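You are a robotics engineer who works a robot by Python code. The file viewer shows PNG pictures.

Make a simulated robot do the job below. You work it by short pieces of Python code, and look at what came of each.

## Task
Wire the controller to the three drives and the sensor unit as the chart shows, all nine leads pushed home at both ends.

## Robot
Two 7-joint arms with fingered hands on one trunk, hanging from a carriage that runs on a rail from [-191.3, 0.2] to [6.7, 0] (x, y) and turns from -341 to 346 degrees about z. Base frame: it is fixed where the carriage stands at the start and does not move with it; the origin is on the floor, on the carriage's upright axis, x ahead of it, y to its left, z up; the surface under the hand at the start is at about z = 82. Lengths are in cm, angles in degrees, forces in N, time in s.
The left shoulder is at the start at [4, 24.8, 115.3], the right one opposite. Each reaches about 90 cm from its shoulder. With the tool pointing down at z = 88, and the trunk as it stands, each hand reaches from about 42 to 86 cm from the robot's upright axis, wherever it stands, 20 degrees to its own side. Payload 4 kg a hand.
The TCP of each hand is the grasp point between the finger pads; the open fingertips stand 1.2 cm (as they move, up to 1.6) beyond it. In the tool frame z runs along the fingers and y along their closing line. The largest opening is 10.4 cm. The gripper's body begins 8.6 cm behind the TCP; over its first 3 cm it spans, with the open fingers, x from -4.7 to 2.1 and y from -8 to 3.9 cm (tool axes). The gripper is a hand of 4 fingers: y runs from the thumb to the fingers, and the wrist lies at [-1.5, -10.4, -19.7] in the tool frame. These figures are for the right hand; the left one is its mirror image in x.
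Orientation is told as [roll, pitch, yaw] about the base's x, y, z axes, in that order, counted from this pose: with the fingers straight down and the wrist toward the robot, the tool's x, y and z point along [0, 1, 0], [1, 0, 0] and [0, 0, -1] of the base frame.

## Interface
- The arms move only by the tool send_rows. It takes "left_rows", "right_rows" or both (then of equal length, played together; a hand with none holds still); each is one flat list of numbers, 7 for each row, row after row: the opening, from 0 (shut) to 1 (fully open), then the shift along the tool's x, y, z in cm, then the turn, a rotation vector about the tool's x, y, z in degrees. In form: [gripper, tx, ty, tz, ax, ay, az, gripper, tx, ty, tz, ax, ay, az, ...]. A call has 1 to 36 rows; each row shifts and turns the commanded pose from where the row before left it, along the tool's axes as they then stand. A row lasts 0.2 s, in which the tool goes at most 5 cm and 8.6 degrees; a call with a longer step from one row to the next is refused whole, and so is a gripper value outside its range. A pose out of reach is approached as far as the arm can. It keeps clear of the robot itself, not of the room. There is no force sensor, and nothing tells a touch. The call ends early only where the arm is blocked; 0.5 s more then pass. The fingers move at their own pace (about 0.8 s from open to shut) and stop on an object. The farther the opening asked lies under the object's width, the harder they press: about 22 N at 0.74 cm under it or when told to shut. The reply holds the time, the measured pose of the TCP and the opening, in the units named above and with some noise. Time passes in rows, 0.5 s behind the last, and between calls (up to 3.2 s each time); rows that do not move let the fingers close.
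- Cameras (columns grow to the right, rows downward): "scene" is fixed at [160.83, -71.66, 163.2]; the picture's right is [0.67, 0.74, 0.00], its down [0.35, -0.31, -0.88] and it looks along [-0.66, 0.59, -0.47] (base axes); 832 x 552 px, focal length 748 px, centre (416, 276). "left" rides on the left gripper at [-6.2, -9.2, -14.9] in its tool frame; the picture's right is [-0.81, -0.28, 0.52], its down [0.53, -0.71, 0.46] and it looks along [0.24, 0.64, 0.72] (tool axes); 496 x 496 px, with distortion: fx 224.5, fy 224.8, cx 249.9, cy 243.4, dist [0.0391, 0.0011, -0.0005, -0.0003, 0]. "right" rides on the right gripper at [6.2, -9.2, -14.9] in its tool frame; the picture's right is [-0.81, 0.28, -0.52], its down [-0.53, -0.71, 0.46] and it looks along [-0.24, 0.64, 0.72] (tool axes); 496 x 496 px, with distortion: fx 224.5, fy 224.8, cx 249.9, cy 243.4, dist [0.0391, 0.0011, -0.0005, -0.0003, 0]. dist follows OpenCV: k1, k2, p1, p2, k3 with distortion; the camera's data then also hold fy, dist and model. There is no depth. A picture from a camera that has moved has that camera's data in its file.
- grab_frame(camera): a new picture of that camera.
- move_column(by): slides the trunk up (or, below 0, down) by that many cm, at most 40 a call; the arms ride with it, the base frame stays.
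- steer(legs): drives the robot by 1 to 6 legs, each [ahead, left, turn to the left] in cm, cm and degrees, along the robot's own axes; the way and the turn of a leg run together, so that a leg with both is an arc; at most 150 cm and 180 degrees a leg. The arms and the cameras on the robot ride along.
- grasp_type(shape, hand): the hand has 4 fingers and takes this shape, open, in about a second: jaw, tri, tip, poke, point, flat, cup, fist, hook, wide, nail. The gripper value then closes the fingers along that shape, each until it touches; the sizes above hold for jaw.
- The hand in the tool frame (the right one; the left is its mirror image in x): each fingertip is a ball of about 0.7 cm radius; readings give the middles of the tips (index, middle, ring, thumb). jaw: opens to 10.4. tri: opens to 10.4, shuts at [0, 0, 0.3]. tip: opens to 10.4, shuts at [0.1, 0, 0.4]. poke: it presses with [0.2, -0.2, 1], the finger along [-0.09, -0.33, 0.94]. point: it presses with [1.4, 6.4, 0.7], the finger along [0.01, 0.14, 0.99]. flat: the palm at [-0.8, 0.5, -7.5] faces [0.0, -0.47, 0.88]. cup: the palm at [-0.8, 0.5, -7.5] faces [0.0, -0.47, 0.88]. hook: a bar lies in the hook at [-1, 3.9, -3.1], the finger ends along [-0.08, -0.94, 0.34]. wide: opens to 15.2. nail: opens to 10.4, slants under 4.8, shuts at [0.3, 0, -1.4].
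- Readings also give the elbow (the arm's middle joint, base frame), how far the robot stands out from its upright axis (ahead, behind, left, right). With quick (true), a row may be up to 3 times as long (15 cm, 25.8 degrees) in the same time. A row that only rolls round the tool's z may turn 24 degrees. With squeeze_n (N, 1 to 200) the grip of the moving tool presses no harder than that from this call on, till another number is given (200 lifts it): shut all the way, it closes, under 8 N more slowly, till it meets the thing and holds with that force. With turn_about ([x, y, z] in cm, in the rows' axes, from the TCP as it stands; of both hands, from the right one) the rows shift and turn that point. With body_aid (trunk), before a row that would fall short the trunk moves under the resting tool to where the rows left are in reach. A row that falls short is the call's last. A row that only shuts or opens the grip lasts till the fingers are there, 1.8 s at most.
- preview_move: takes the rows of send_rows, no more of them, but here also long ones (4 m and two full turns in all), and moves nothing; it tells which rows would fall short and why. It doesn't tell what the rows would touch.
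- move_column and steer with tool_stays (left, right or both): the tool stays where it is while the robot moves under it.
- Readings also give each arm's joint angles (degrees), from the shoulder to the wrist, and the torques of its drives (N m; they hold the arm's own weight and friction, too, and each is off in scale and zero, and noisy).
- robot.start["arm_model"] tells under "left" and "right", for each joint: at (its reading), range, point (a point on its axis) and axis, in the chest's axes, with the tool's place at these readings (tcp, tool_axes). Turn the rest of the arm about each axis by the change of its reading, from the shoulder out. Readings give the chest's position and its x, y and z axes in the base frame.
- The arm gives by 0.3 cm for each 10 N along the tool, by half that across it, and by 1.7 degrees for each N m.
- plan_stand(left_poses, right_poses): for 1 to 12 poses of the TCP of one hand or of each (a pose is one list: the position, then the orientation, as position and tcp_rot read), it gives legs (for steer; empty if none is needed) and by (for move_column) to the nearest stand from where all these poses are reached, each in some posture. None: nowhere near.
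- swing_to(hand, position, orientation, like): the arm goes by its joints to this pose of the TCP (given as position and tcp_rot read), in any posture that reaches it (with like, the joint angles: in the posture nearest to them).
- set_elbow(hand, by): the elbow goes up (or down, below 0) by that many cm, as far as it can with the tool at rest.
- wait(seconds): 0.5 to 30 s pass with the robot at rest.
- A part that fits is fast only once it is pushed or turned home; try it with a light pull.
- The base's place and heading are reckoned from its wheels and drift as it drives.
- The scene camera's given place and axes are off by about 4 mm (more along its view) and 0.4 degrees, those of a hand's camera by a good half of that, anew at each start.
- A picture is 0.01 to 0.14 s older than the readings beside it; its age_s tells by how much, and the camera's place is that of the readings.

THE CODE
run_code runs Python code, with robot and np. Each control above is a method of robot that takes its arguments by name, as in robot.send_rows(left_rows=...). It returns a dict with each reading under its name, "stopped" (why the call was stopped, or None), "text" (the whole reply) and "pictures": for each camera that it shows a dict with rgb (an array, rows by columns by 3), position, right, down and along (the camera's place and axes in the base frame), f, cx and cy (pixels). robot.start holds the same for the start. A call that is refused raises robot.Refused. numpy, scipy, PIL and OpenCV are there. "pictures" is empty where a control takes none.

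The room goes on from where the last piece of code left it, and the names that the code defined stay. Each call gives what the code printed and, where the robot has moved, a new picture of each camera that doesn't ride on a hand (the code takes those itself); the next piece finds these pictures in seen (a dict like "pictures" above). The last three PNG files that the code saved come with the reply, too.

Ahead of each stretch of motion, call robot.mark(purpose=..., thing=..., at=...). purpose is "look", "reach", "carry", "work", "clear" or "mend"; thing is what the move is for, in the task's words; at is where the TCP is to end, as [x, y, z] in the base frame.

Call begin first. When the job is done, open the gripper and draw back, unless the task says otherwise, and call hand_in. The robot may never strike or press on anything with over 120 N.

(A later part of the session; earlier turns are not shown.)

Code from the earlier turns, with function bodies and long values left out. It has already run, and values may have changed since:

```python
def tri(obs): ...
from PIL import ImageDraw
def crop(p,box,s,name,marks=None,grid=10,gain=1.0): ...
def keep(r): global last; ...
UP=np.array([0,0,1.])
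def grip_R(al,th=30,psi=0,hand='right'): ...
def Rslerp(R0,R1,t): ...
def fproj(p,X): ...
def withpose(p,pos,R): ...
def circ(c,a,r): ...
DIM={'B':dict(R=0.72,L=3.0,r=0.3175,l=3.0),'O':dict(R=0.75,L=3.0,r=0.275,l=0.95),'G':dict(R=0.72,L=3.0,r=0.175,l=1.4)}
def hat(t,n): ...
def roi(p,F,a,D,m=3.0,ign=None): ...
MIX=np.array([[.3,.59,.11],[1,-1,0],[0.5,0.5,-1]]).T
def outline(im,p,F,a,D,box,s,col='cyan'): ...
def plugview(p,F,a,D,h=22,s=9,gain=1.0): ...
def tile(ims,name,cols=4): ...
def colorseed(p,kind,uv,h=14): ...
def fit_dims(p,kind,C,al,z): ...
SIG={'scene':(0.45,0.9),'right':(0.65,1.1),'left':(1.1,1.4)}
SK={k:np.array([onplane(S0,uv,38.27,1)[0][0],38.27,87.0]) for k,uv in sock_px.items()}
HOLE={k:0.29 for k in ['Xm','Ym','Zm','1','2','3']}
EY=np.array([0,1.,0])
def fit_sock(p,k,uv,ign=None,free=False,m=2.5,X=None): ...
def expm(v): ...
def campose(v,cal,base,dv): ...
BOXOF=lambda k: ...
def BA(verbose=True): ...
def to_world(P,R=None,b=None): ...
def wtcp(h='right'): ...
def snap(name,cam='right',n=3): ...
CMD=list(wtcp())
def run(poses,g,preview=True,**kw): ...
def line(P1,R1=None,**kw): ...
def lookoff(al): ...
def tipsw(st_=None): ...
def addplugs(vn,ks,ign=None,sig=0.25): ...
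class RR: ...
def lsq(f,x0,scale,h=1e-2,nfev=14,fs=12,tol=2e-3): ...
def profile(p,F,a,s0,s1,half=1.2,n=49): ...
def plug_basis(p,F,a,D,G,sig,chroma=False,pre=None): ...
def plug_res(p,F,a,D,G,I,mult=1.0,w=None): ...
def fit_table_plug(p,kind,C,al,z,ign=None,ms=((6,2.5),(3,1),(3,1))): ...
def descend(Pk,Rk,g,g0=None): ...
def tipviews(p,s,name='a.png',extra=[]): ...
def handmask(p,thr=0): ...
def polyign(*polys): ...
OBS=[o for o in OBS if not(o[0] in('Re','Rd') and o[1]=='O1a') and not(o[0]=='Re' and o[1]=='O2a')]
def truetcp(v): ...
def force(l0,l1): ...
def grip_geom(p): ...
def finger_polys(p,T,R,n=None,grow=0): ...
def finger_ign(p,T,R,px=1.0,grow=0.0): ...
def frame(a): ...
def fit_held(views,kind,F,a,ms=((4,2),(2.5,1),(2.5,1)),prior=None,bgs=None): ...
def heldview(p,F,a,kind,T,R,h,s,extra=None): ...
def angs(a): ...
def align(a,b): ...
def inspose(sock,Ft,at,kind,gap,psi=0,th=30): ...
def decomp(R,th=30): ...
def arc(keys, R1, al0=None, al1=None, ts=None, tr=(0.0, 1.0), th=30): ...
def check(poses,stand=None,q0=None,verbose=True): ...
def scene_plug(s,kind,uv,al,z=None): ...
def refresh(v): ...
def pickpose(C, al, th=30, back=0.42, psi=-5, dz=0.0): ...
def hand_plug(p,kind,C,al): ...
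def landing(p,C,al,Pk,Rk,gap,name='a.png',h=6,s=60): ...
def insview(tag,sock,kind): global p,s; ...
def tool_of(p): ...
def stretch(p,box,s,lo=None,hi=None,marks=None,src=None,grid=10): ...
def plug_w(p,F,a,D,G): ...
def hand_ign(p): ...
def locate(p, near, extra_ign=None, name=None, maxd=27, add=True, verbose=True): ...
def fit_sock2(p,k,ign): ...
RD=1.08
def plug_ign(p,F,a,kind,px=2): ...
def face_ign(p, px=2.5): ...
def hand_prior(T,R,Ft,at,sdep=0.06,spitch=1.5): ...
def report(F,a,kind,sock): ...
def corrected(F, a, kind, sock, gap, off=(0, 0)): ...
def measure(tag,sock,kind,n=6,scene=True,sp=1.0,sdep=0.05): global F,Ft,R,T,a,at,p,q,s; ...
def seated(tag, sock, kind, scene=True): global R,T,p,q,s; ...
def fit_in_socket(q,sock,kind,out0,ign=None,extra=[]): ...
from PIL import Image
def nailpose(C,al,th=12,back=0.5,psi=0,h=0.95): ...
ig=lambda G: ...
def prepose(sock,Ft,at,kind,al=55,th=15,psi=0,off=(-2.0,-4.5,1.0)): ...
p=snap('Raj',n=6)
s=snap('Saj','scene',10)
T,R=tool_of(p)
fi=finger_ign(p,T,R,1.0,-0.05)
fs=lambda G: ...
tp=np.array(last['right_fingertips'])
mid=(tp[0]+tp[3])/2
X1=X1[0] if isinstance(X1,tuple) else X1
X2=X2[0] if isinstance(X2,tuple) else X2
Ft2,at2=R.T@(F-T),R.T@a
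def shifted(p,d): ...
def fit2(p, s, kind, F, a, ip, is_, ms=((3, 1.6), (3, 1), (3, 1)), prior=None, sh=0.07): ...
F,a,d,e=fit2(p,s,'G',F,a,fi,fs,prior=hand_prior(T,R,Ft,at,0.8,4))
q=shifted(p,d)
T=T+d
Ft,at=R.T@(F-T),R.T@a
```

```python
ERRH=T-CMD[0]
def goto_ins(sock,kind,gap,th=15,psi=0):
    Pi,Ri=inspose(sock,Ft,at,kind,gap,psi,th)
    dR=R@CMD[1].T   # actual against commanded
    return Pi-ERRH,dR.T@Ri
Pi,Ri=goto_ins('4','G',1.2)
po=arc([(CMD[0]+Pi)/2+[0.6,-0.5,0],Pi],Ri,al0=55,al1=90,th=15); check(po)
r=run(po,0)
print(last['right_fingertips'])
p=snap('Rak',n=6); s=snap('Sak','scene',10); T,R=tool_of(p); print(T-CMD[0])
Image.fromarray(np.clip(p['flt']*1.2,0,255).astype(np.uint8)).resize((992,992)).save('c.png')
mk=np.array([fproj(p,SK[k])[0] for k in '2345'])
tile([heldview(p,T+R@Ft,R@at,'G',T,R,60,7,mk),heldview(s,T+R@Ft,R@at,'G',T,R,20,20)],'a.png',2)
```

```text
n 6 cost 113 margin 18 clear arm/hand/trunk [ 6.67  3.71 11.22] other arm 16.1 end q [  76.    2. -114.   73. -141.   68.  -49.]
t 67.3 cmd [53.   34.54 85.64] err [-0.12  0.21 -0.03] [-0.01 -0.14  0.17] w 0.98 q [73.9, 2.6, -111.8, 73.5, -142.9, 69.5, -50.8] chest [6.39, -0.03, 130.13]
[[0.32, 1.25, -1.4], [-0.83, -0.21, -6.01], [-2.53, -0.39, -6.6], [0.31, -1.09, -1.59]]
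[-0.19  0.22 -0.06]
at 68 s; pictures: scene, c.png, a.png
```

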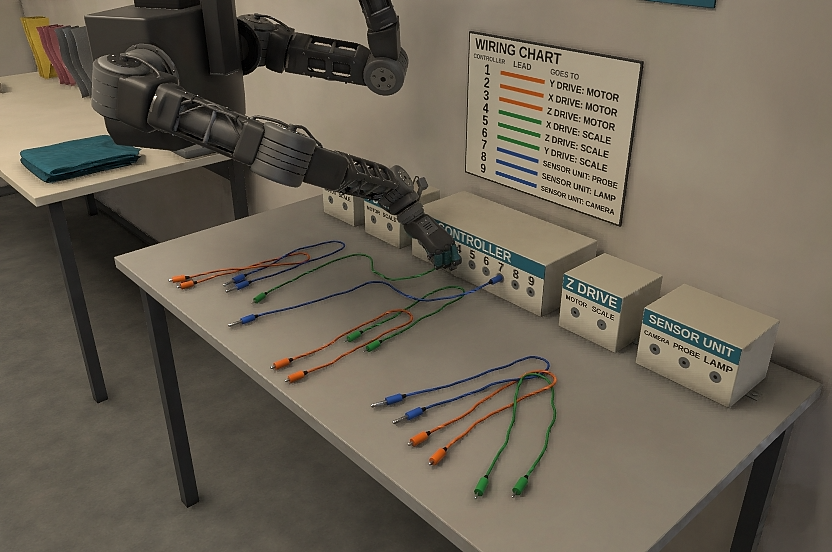

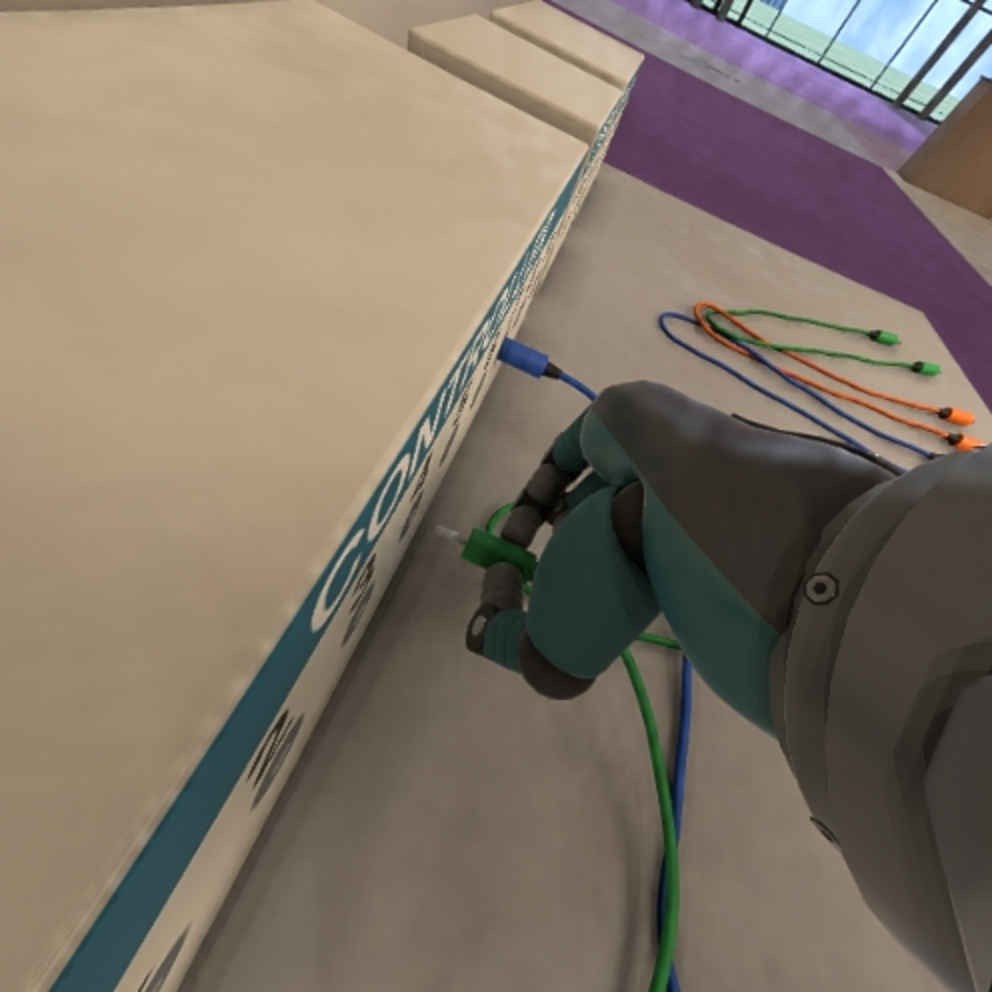

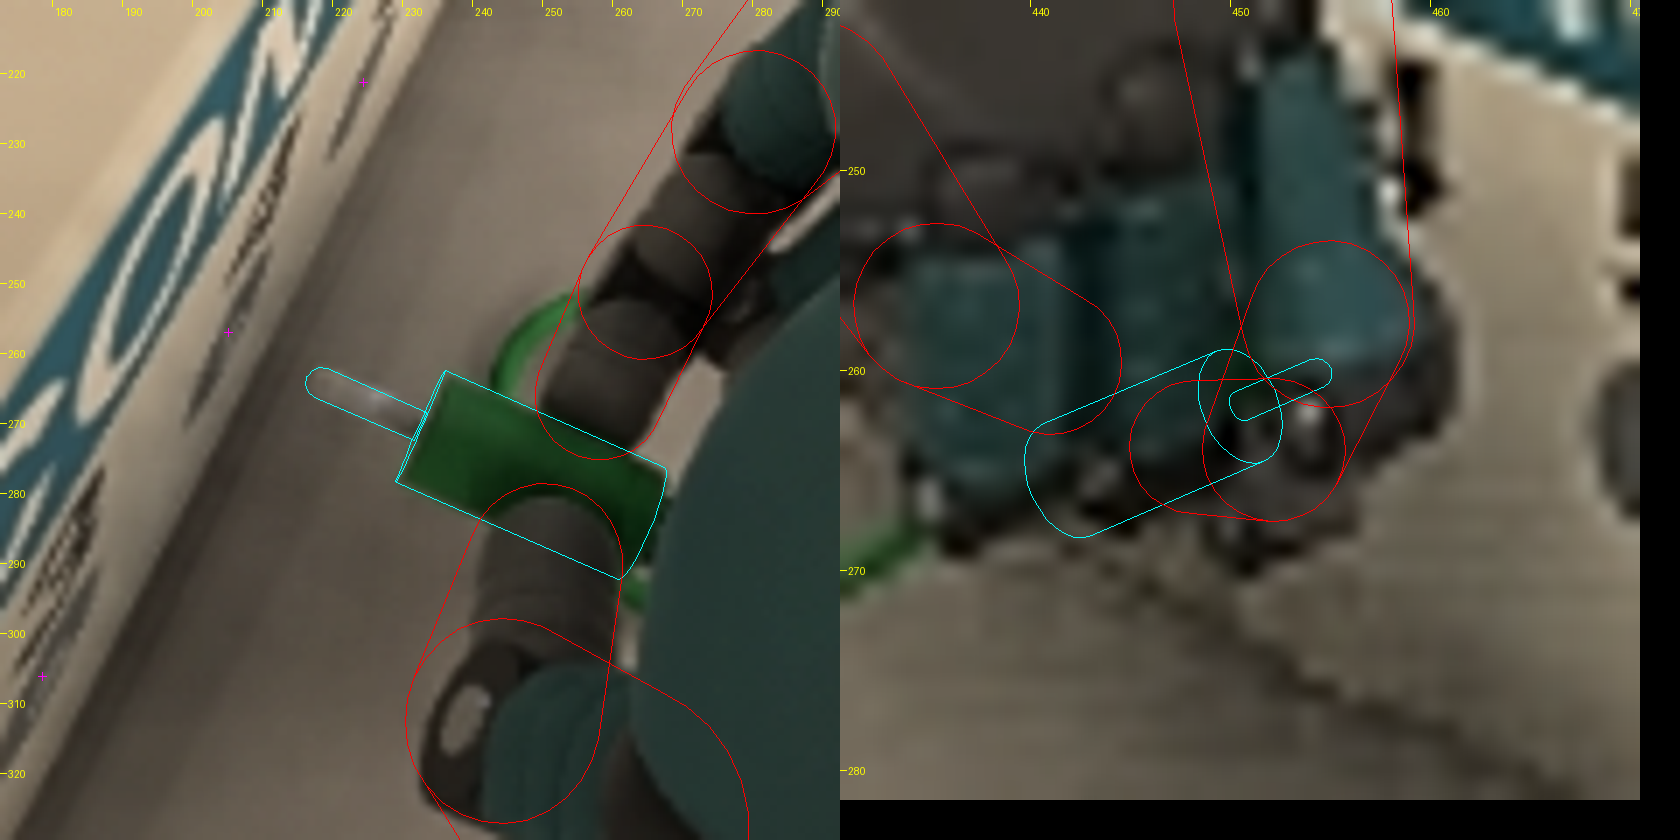

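```python
q=locate(p,'4',plug_ign(p,T+R@Ft,R@at,'G',2),'Rak',maxd=14); T,R=tool_of(q); print(T-CMD[0])
fi=finger_ign(q,T,R,1.0,-0.05)
F,a,e=fit_held([(q,fi)],'G',T+R@Ft,R@at,ms=((3,1.5),(3,1)),prior=hand_prior(T,R,Ft,at,0.05,1.0)); print(R.T@(F-T),R.T@a,e); report(F,a,'G','4')
def sockview(q,ks,box,sc,F=None,a=None,kind=None):
    im=stretch(q,box,sc); d=ImageDraw.Draw(im)
    for k in ks:
        for rr in (RD,):
            c=(fproj(q,circ(SK[k],EY,rr))-np.array(box[:2])+.5)*sc; d.line([tuple(t) for t in np.vstack([c,c[:1]])],fill='red')
    if F is not None: outline(im,q,F,a,DIM[kind],box,sc)
    return im
tile([sockview(q,'345',(190,210,270,290),11,F,a,'G'),sockview(q,'123',(110,280,230,420),6)],'a.png',2)
```

```text
located on ['2', '3', '4', '5', '6'] shift [-0.06 -0.    0.15  0.   -0.05 -0.11] sd [0.01 0.   0.01] res 0.1
[-0.25  0.22  0.09]
[ 1.88  0.13 -0.55] [0.97 0.02 0.25] 4.319643820142859
tip-socket [-0.06 -0.99  0.03] yaw -1.3 pitch 0.5
at 68 s; pictures: a.png
```

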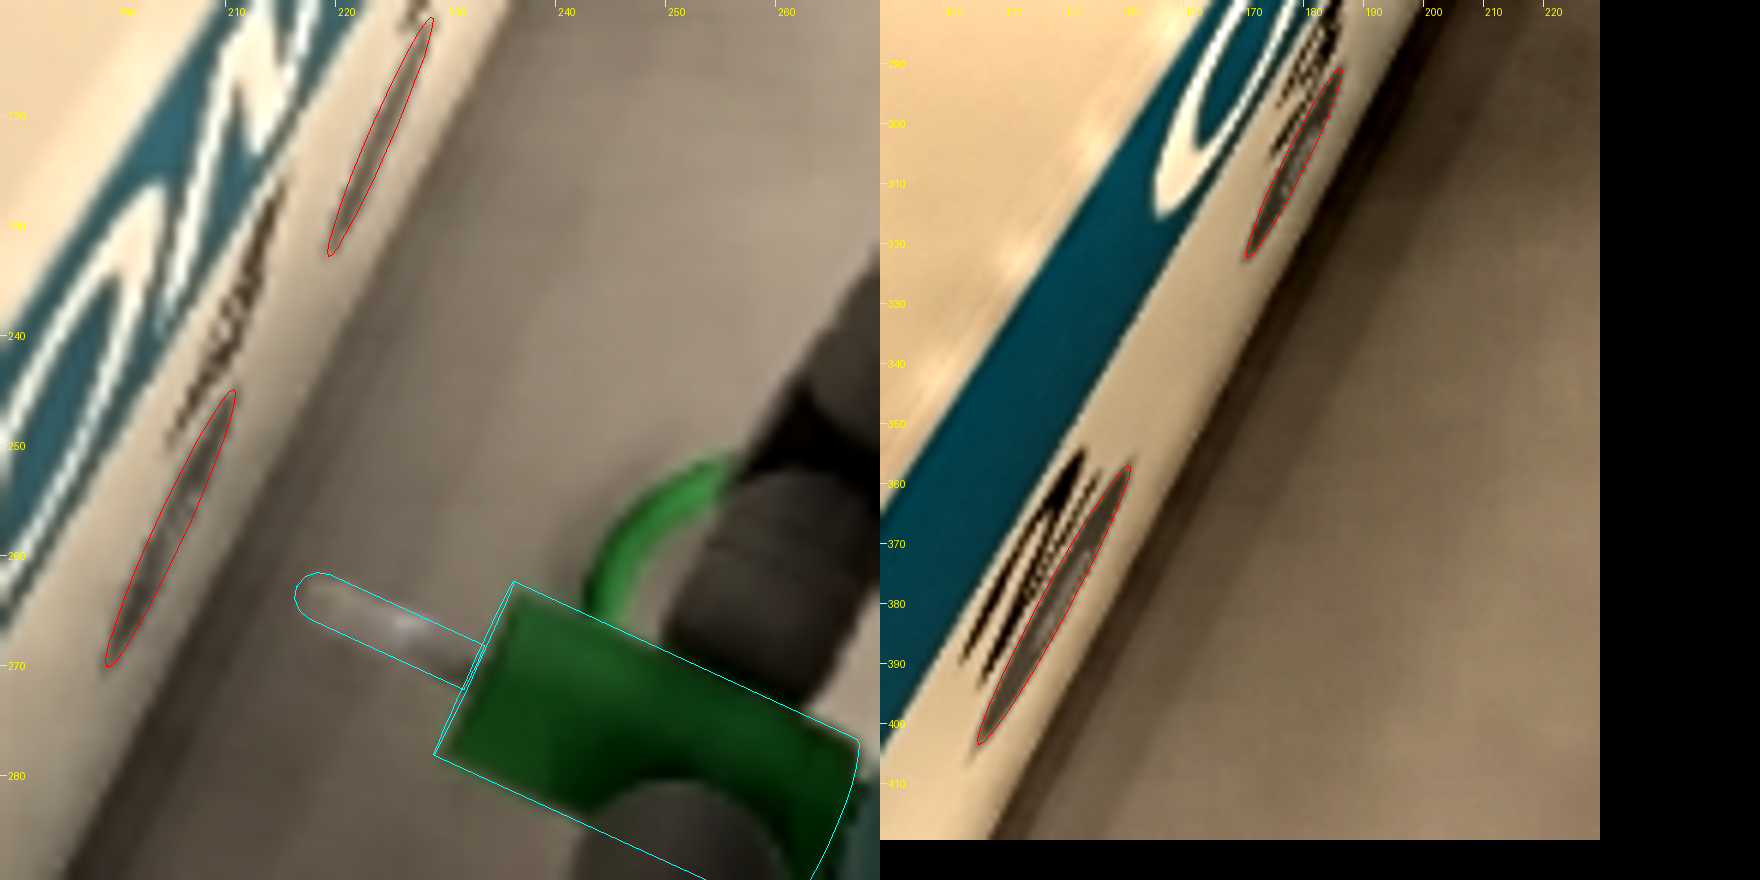

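```python
Ft,at=R.T@(F-T),R.T@a
P1,R1=corrected(F,a,'G','4',0.25); P2,_=corrected(F,a,'G','4',-0.2); P3,_=corrected(F,a,'G','4',-0.7)
robot.mark(purpose='work',thing='green lead, push the plug into controller socket 4',at=[float(v) for v in P3+EY*0.7])
ref=dict(last); tp0=np.array(last['right_fingertips'])
r=run([(P1,R1),(P2,R1),(P3,R1)],0)
print('F',force(ref,last)[0],last['right_fingertips'])
def look_in(tag,sock,kind,n=4):
    global p,q,T,R,F,a
    p=snap('R'+tag,n=n); T,R=tool_of(p)
    q=locate(p,sock,plug_ign(p,T+R@Ft,R@at,kind,2),None,maxd=14,add=False); T,R=tool_of(q)
    fi=finger_ign(q,T,R,1.0,-0.05); gi=face_ign(q,1.0); ig=lambda G: fi(G)|gi(G)
    F,a,e=fit_held([(q,ig)],kind,T+R@Ft,R@at,ms=((4,2),(3,1),(3,1)),prior=hand_prior(T,R,Ft,at,0.05,1.0))
    print('Ft',R.T@(F-T),'at',R.T@a,'rms %.1f'%e,'T-CMD',T-CMD[0],'front-socket',(F-SK[sock]).round(3)); report(F,a,kind,sock)
    c=np.round(fproj(q,F)[0]); box=(c[0]-35,c[1]-35,c[0]+45,c[1]+35)
    tile([stretch(q,box,11),sockview(q,[sock],box,11,F,a,kind)],'a.png',2)
look_in('al','4','G')
```

```text
t 68.6 cmd [53.12 36.21 85.64] err [-0.12 -0.16 -0.02] [0.09 0.36 0.17] w 1.0 q [73.5, 0.2, -111.4, 69.1, -141.6, 67.5, -53.9] chest [6.39, -0.07, 130.13]
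F [-0.32 -2.86  0.34] [[0.32, 1.25, -1.4], [-0.78, -0.15, -5.89], [-2.53, -0.39, -6.6], [0.31, -1.09, -1.59]]
located on ['2', '3', '4', '5', '6'] shift [ 0.03 -0.17  0.22  0.    0.01 -0.8 ] sd [0.01 0.01 0.06] res 6.59
Ft [ 1.79  0.11 -0.57] at [ 0.97 -0.    0.24] rms 4.0 T-CMD [-0.03 -0.13  0.22] front-socket [ 0.23 -1.15  0.12]
tip-socket [0.22 0.25 0.12] yaw 0.3 pitch 0.1
at 69 s; pictures: scene, a.png
```

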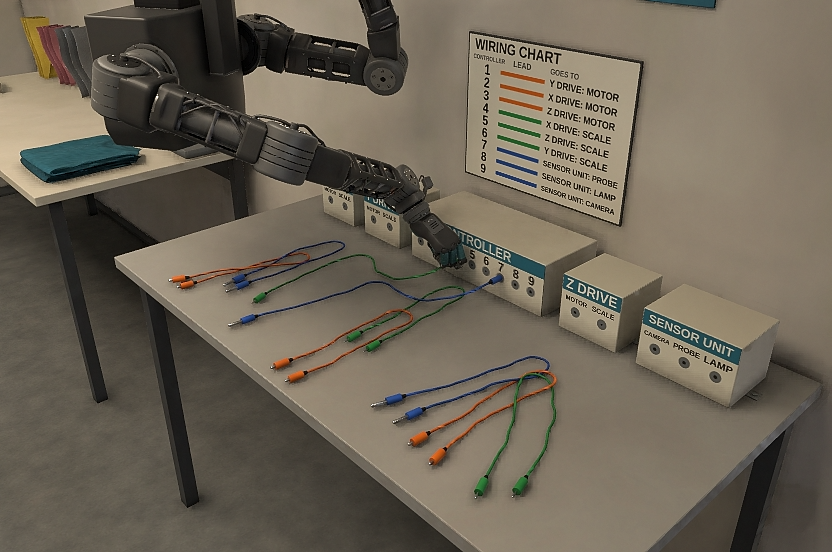

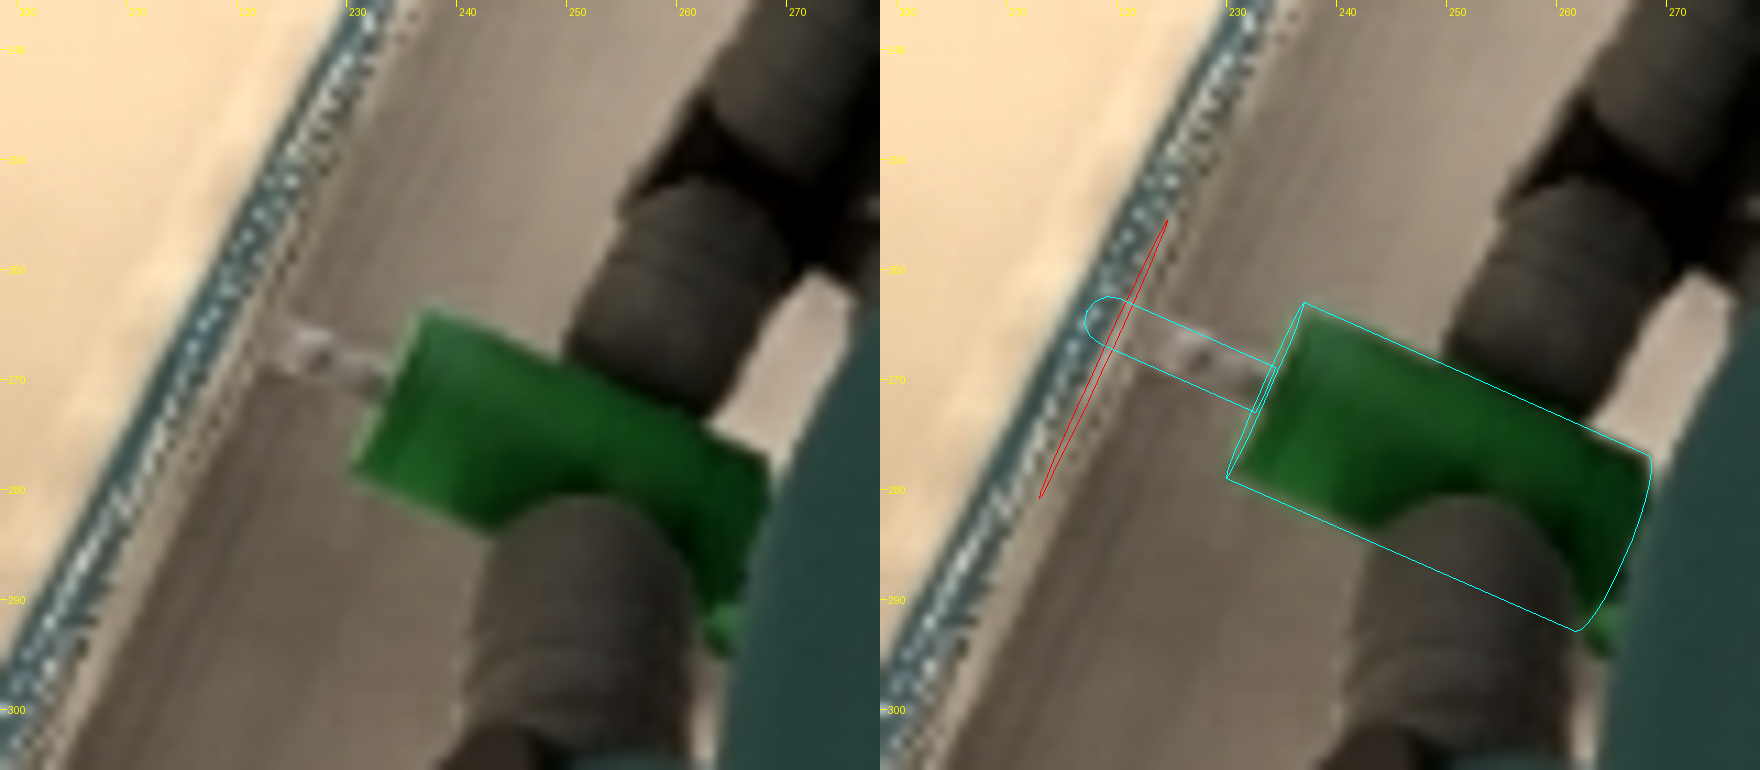

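```python
P0=CMD[0].copy()
r=run([(P0+EY*d,CMD[1]) for d in (0.35,0.7,1.1)],0)
print('F',force(ref,last)[0],last['right_fingertips'])
p=snap('Ram',n=6); T,R=tool_of(p); print(T-CMD[0])
s=snap('Sam','scene',4)
c=np.round(fproj(p,T+R@Ft)[0]); box=(c[0]-35,c[1]-35,c[0]+45,c[1]+35); c2=np.round(fproj(s,SK['4'])[0])
tile([stretch(p,box,11),sockview(p,['4'],box,11,T+R@Ft,R@at,'G'),crop(s,(c2[0]-30,c2[1]-20,c2[0]+20,c2[1]+20),16,None,gain=1.5)],'a.png',2)
```

```text
t 69.5 cmd [53.12 37.31 85.64] err [-0.04 -0.48  0.  ] [-0.01  0.05  0.07] w 0.99 q [73.2, -1.3, -111.1, 66.6, -141.1, 67.1, -54.8] chest [6.4, -0.25, 130.24]
F [ -2.17 -12.6    3.47] [[0.32, 1.25, -1.4], [-0.78, -0.15, -5.89], [-2.53, -0.39, -6.6], [0.27, -0.98, -1.65]]
[-0.06 -0.43 -0.08]
at 70 s; pictures: scene, a.png
```

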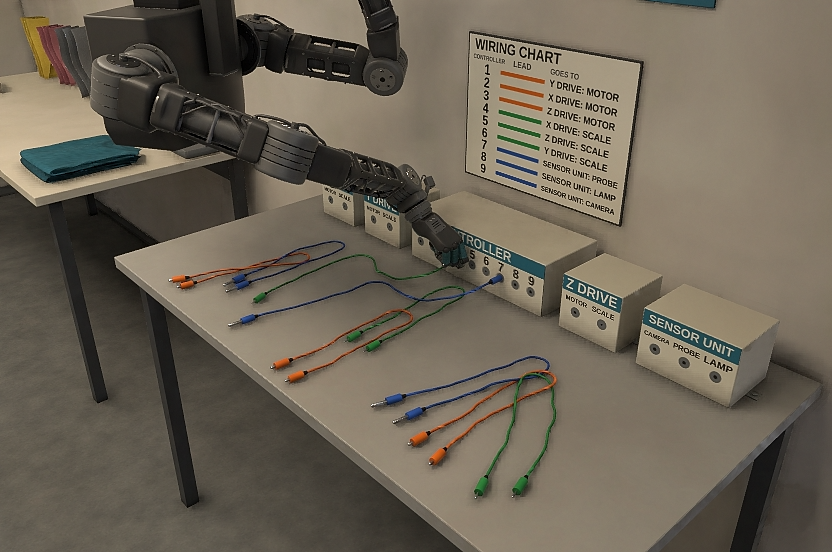

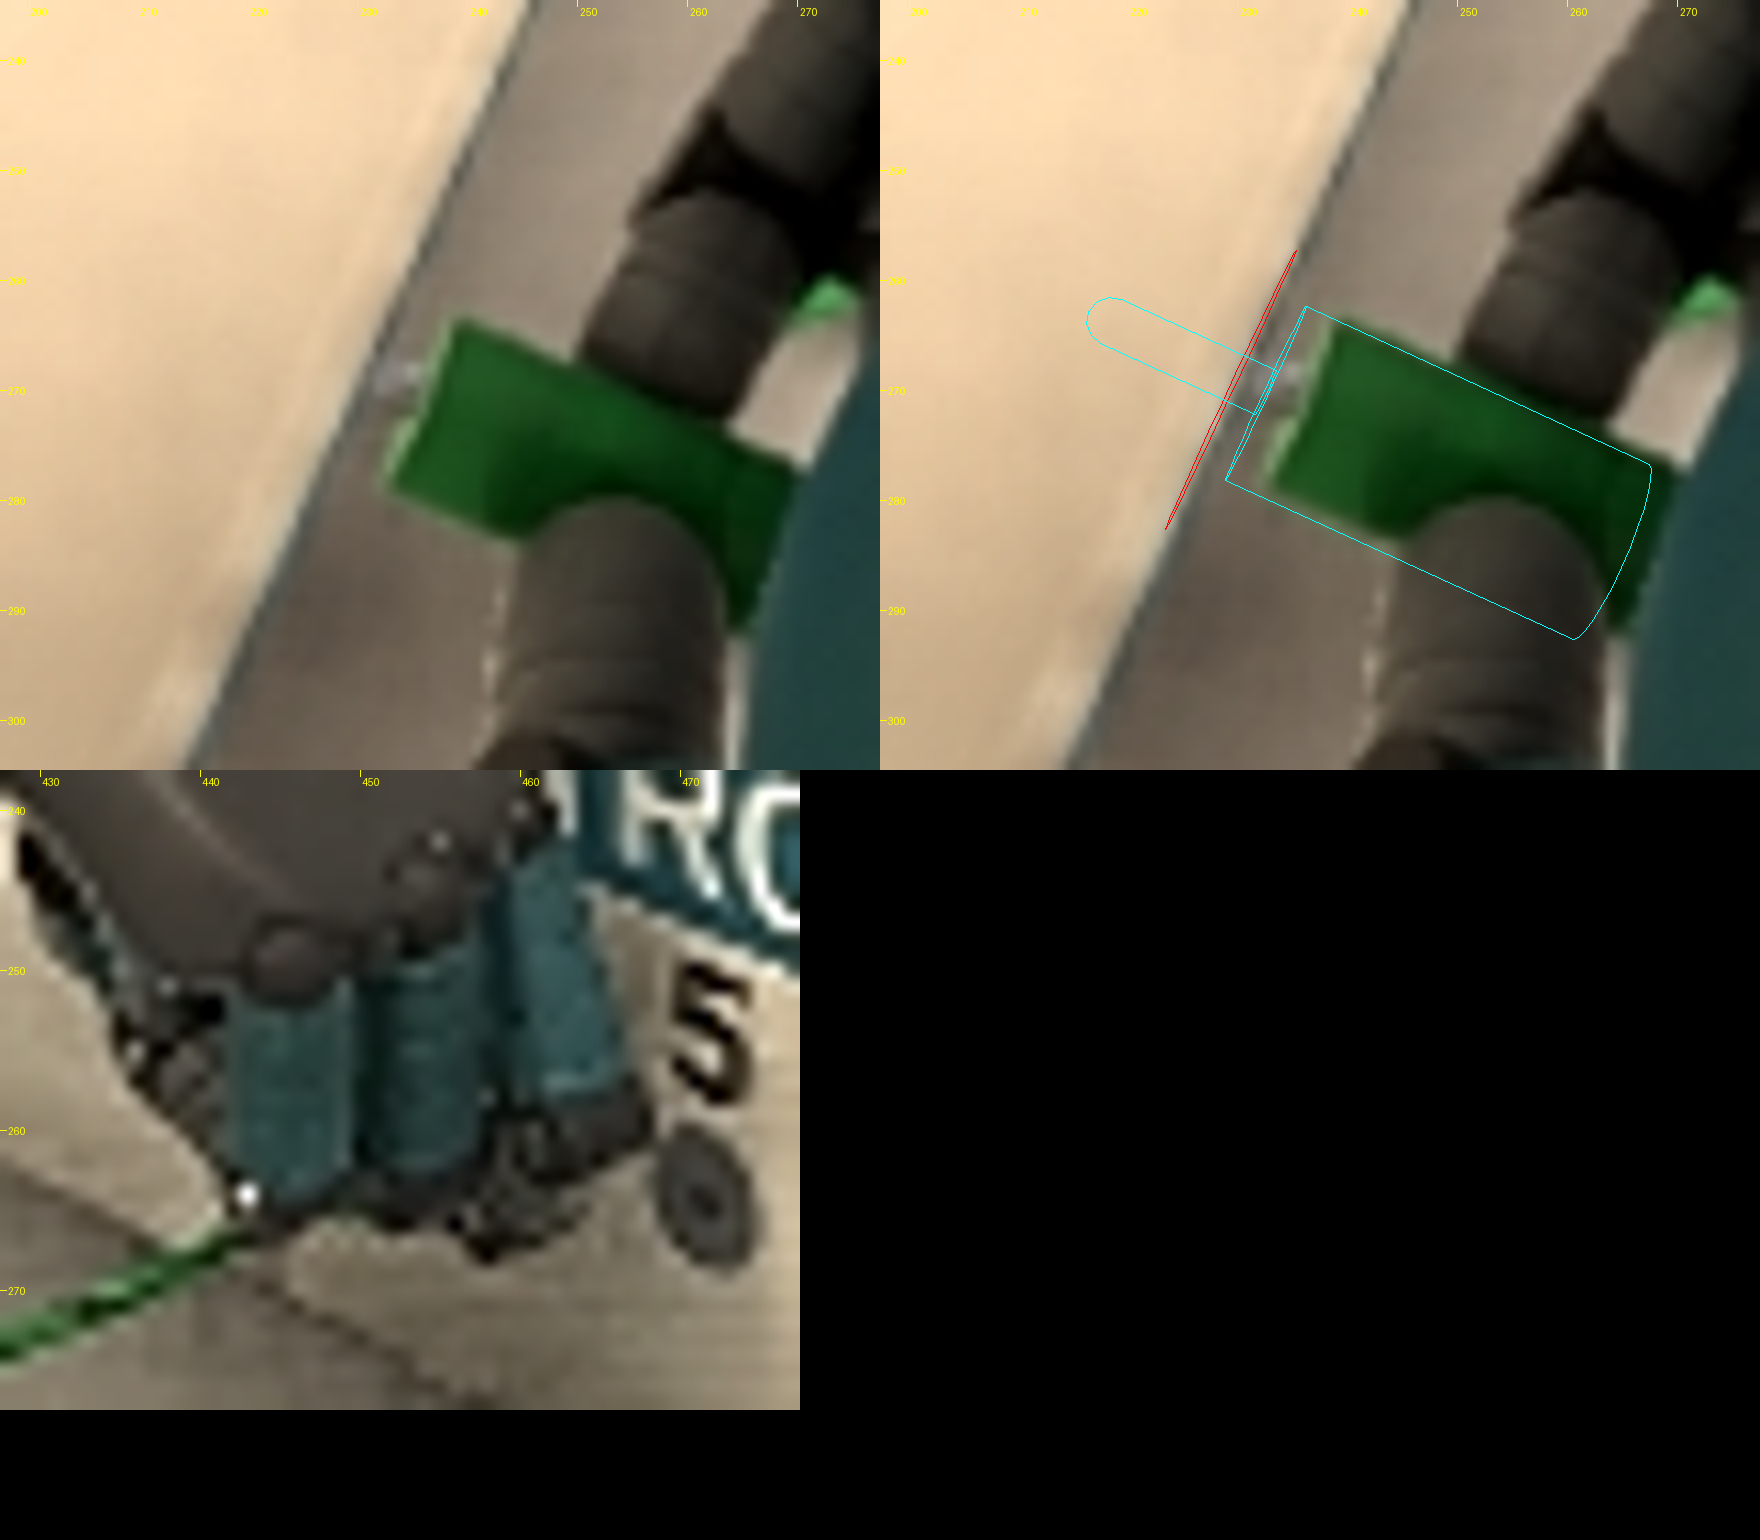

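```python
P0=CMD[0].copy()
r=run([(P0+EY*d+np.array([-0.15,0,0.12])*d/0.7,CMD[1]) for d in (0.35,0.7)],0)
print('F',force(ref,last)[0],last['right_fingertips'])
p=snap('Ran',n=6); T,R=tool_of(p); print(T-CMD[0])
c=np.round(fproj(p,T+R@Ft)[0]); box=(c[0]-35,c[1]-35,c[0]+45,c[1]+35)
tile([stretch(p,box,11),sockview(p,['4'],box,11,T+R@Ft,R@at,'G')],'a.png',2)
```

```text
t 70.5 cmd [52.97 38.01 85.76] err [ 0.02 -0.71 -0.12] [-0.01  0.15 -0.13] w 1.01 q [70.1, -1.7, -107.0, 64.5, -144.3, 68.2, -57.3] chest [6.47, -0.31, 130.56]
F [ -2.35 -19.04   4.14] [[0.4, 1.17, -1.39], [-0.78, -0.15, -5.89], [-2.53, -0.39, -6.6], [-0.12, -0.92, -1.66]]
[ 0.05 -0.75 -0.19]
at 70 s; pictures: scene, a.png
```

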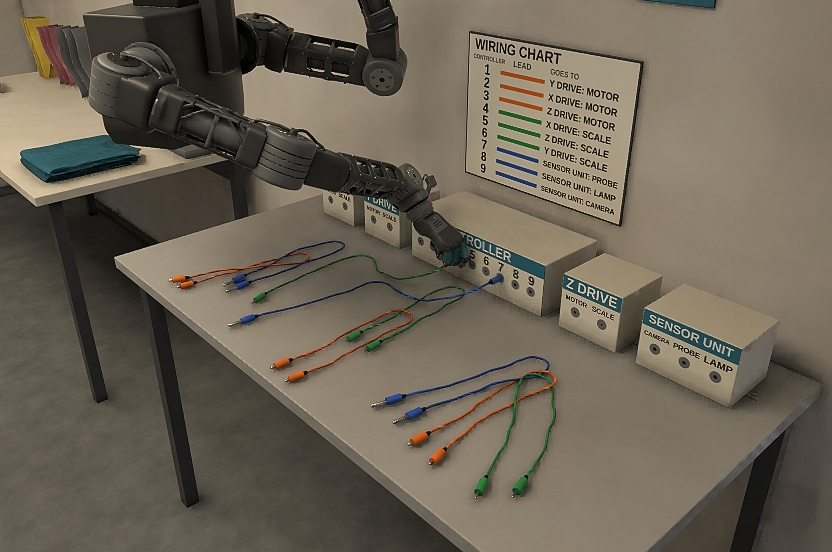

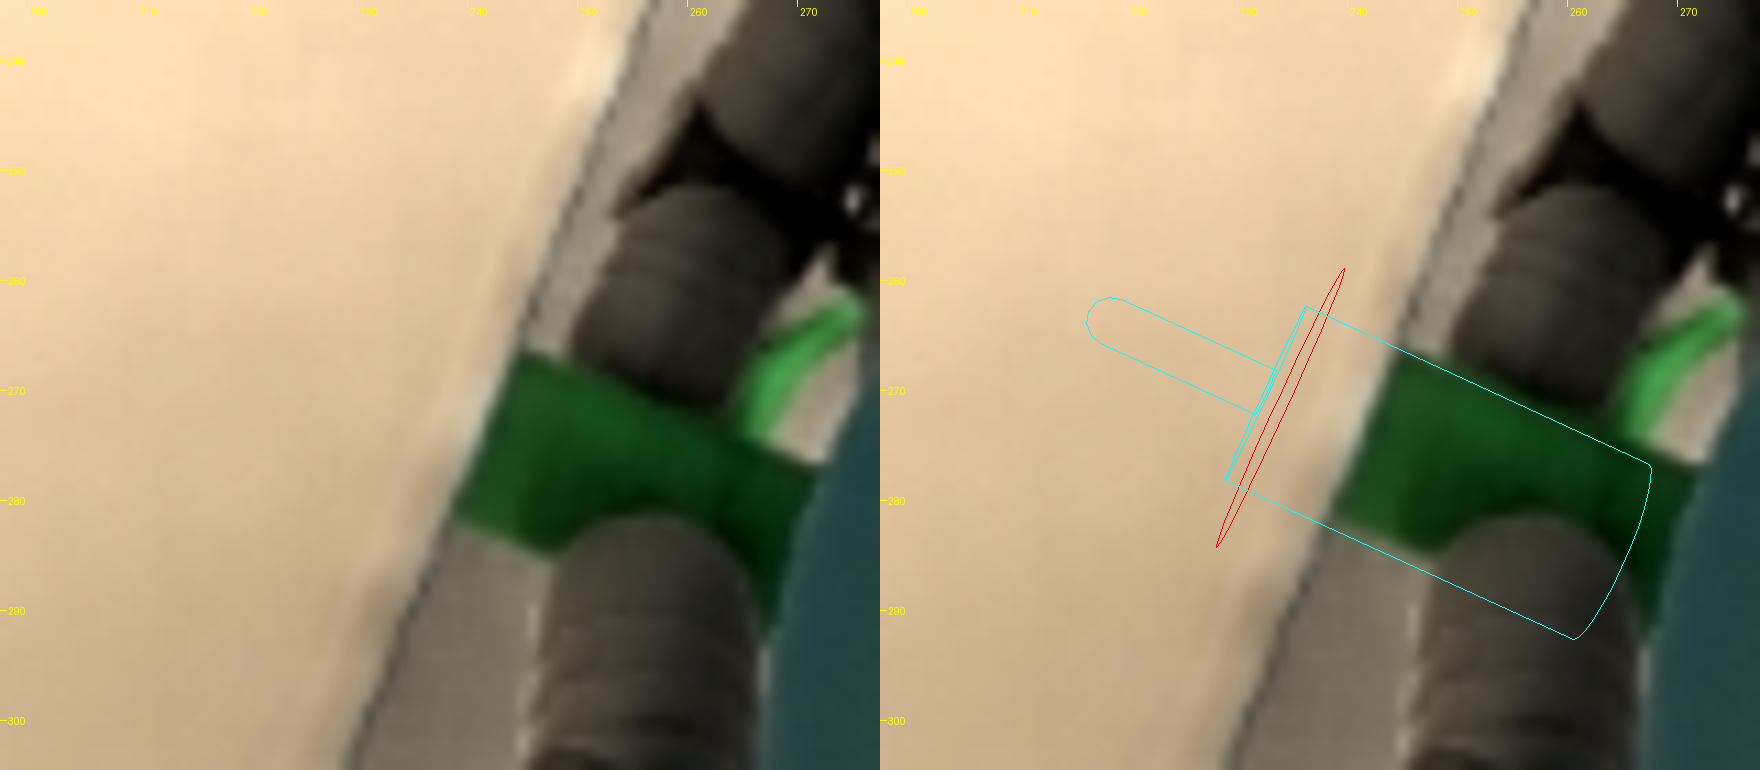

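```python
P0=CMD[0].copy()
r=run([(P0+np.array([0.07,-0.6,-0.06]),CMD[1]),(P0+np.array([0.13,-1.15,-0.12]),CMD[1])],0)
print('F',force(ref,last)[0],last['right_fingertips'])
p=snap('Rao',n=6); T,R=tool_of(p); print(T-CMD[0])
c=np.round(fproj(p,T+R@Ft)[0]); box=(c[0]-35,c[1]-35,c[0]+45,c[1]+35)
tile([stretch(p,box,11),sockview(p,['4'],box,11,T+R@Ft,R@at,'G')],'a.png',2)
```

```text
t 71.3 cmd [53.1  36.86 85.64] err [-0.23  0.15  0.09] [ 0.1  -0.14 -0.03] w 0.92 q [70.3, -0.6, -107.4, 66.4, -144.8, 68.6, -56.6] chest [6.39, -0.04, 130.49]
F [ 0.44 -0.78 -0.57] [[0.4, 1.17, -1.39], [-0.78, -0.15, -5.89], [-2.53, -0.39, -6.6], [0.1, -0.94, -1.59]]
[-0.18  0.16  0.03]
at 71 s; pictures: scene, a.png
```

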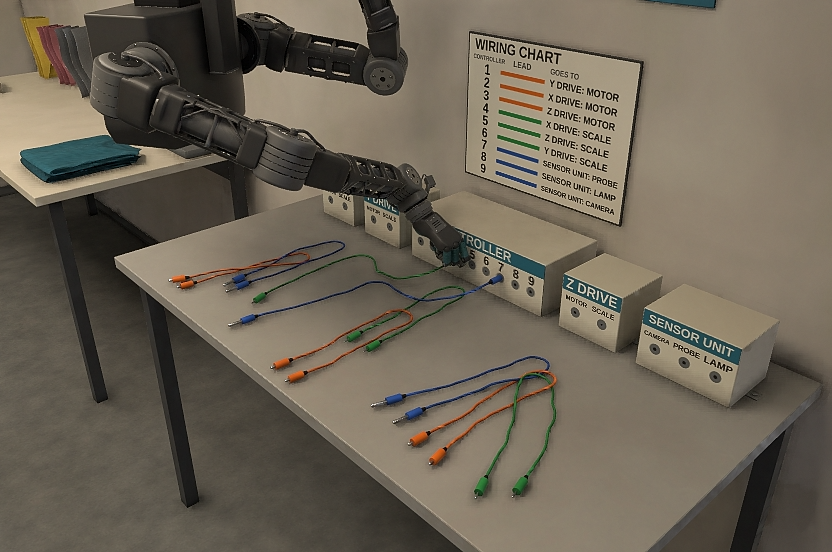

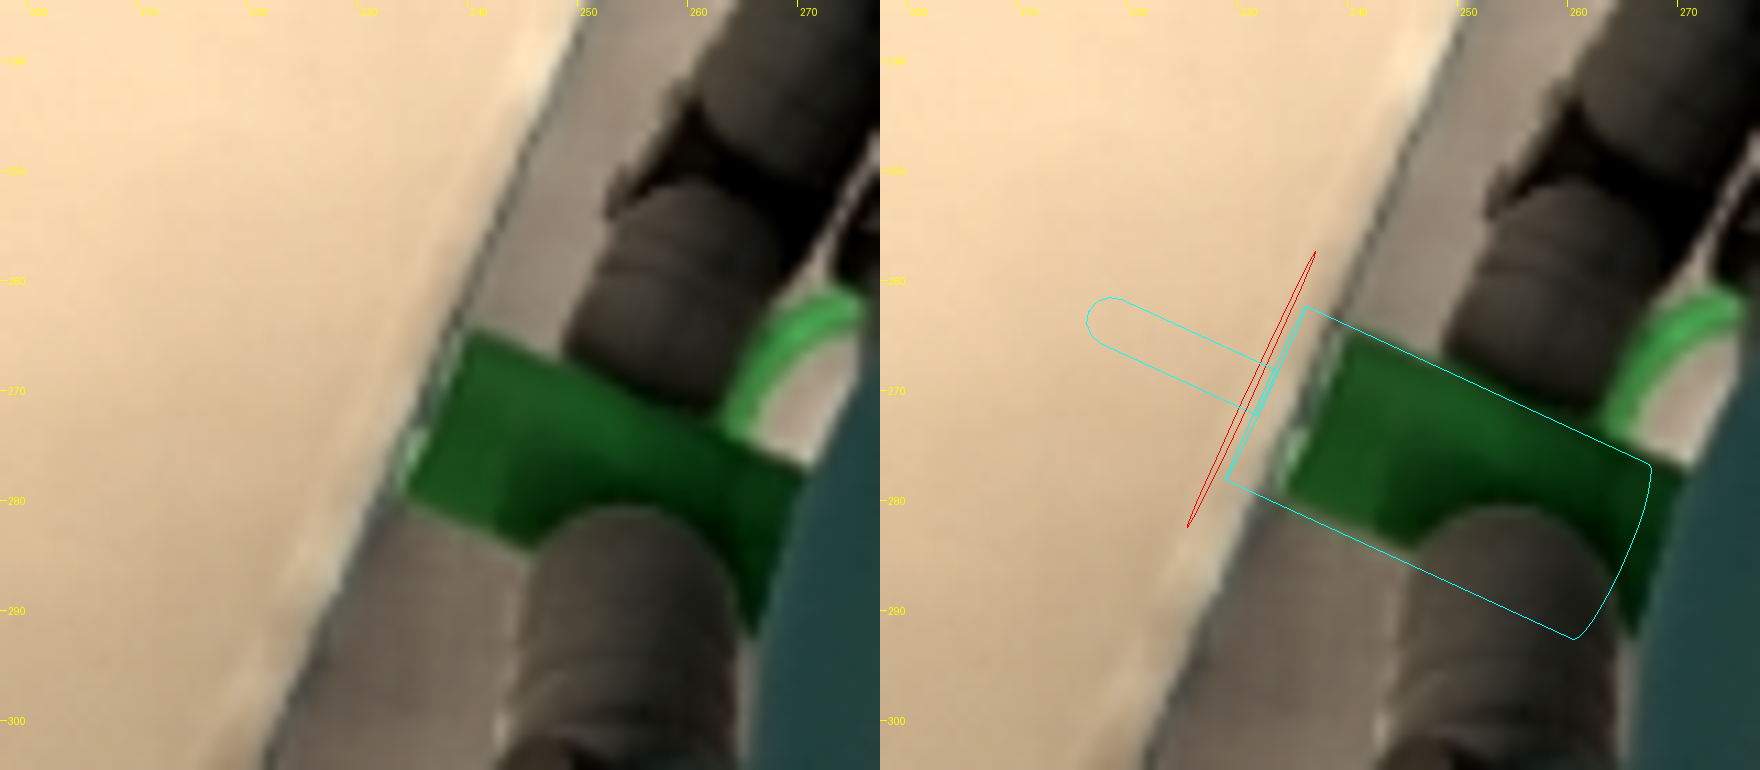

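```python
ERRH=np.array([-0.23,0.2,0.08]); dRH=R@CMD[1].T
NB=np.array([0.33,0.06,-1.47])
def regrip_pose(sock,out,behind,th,psi=0,ball=None):
    Rr=grip_R(90,th,psi); return SK[sock]-EY*(out+behind)-Rr@(NB if ball is None else ball)-ERRH,dRH.T@Rr
Pg,Rg=regrip_pose('4',0.46,2.0,20); print(Pg-CMD[0])
P0,R0_=CMD[0].copy(),CMD[1]
r=run([(P0,R0_),((P0+Pg)/2,Rslerp(R0_,Rg,.5)),(Pg,Rg)],0.2)
p=snap('Rap',n=6); T,R=tool_of(p)
q=locate(p,'4',plug_ign(p,SK['4']-EY*0.45,EY,'G',2),None,maxd=14,add=False); T,R=tool_of(q); print(T-CMD[0])
fi=finger_ign(q,T,R,1.0,-0.05); gi=face_ign(q,1.0)
x,(F,a)=fit_in_socket(q,'4','G',0.46,lambda G: fi(G)|gi(G)); print(x)
c=np.round(fproj(q,F)[0]); box=(c[0]-35,c[1]-35,c[0]+45,c[1]+35)
s=snap('Sap','scene',4); c2=np.round(fproj(s,SK['4'])[0])
tile([stretch(q,box,11),sockview(q,['4'],box,11,F,a,'G'),crop(s,(c2[0]-30,c2[1]-20,c2[0]+20,c2[1]+20),16,None,gain=1.5)],'a.png',2)
```

```text
[ 0.04 -0.51 -0.49]
t 73.0 cmd [53.15 36.36 85.15] err [-0.11  0.29  0.07] [-0.18  0.11  0.23] w 2.1 q [69.2, 3.1, -106.9, 71.2, -150.1, 66.5, -50.5] chest [6.48, 0.07, 130.13]
located on ['2', '3', '4', '5', '6'] shift [-0.09 -0.08  0.03  0.    0.15  0.06] sd [0.01 0.01 0.02] res 3.57
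[-0.2   0.25  0.08]
[ 0.39 -1.69  1.85]
at 73 s; pictures: scene, a.png
```

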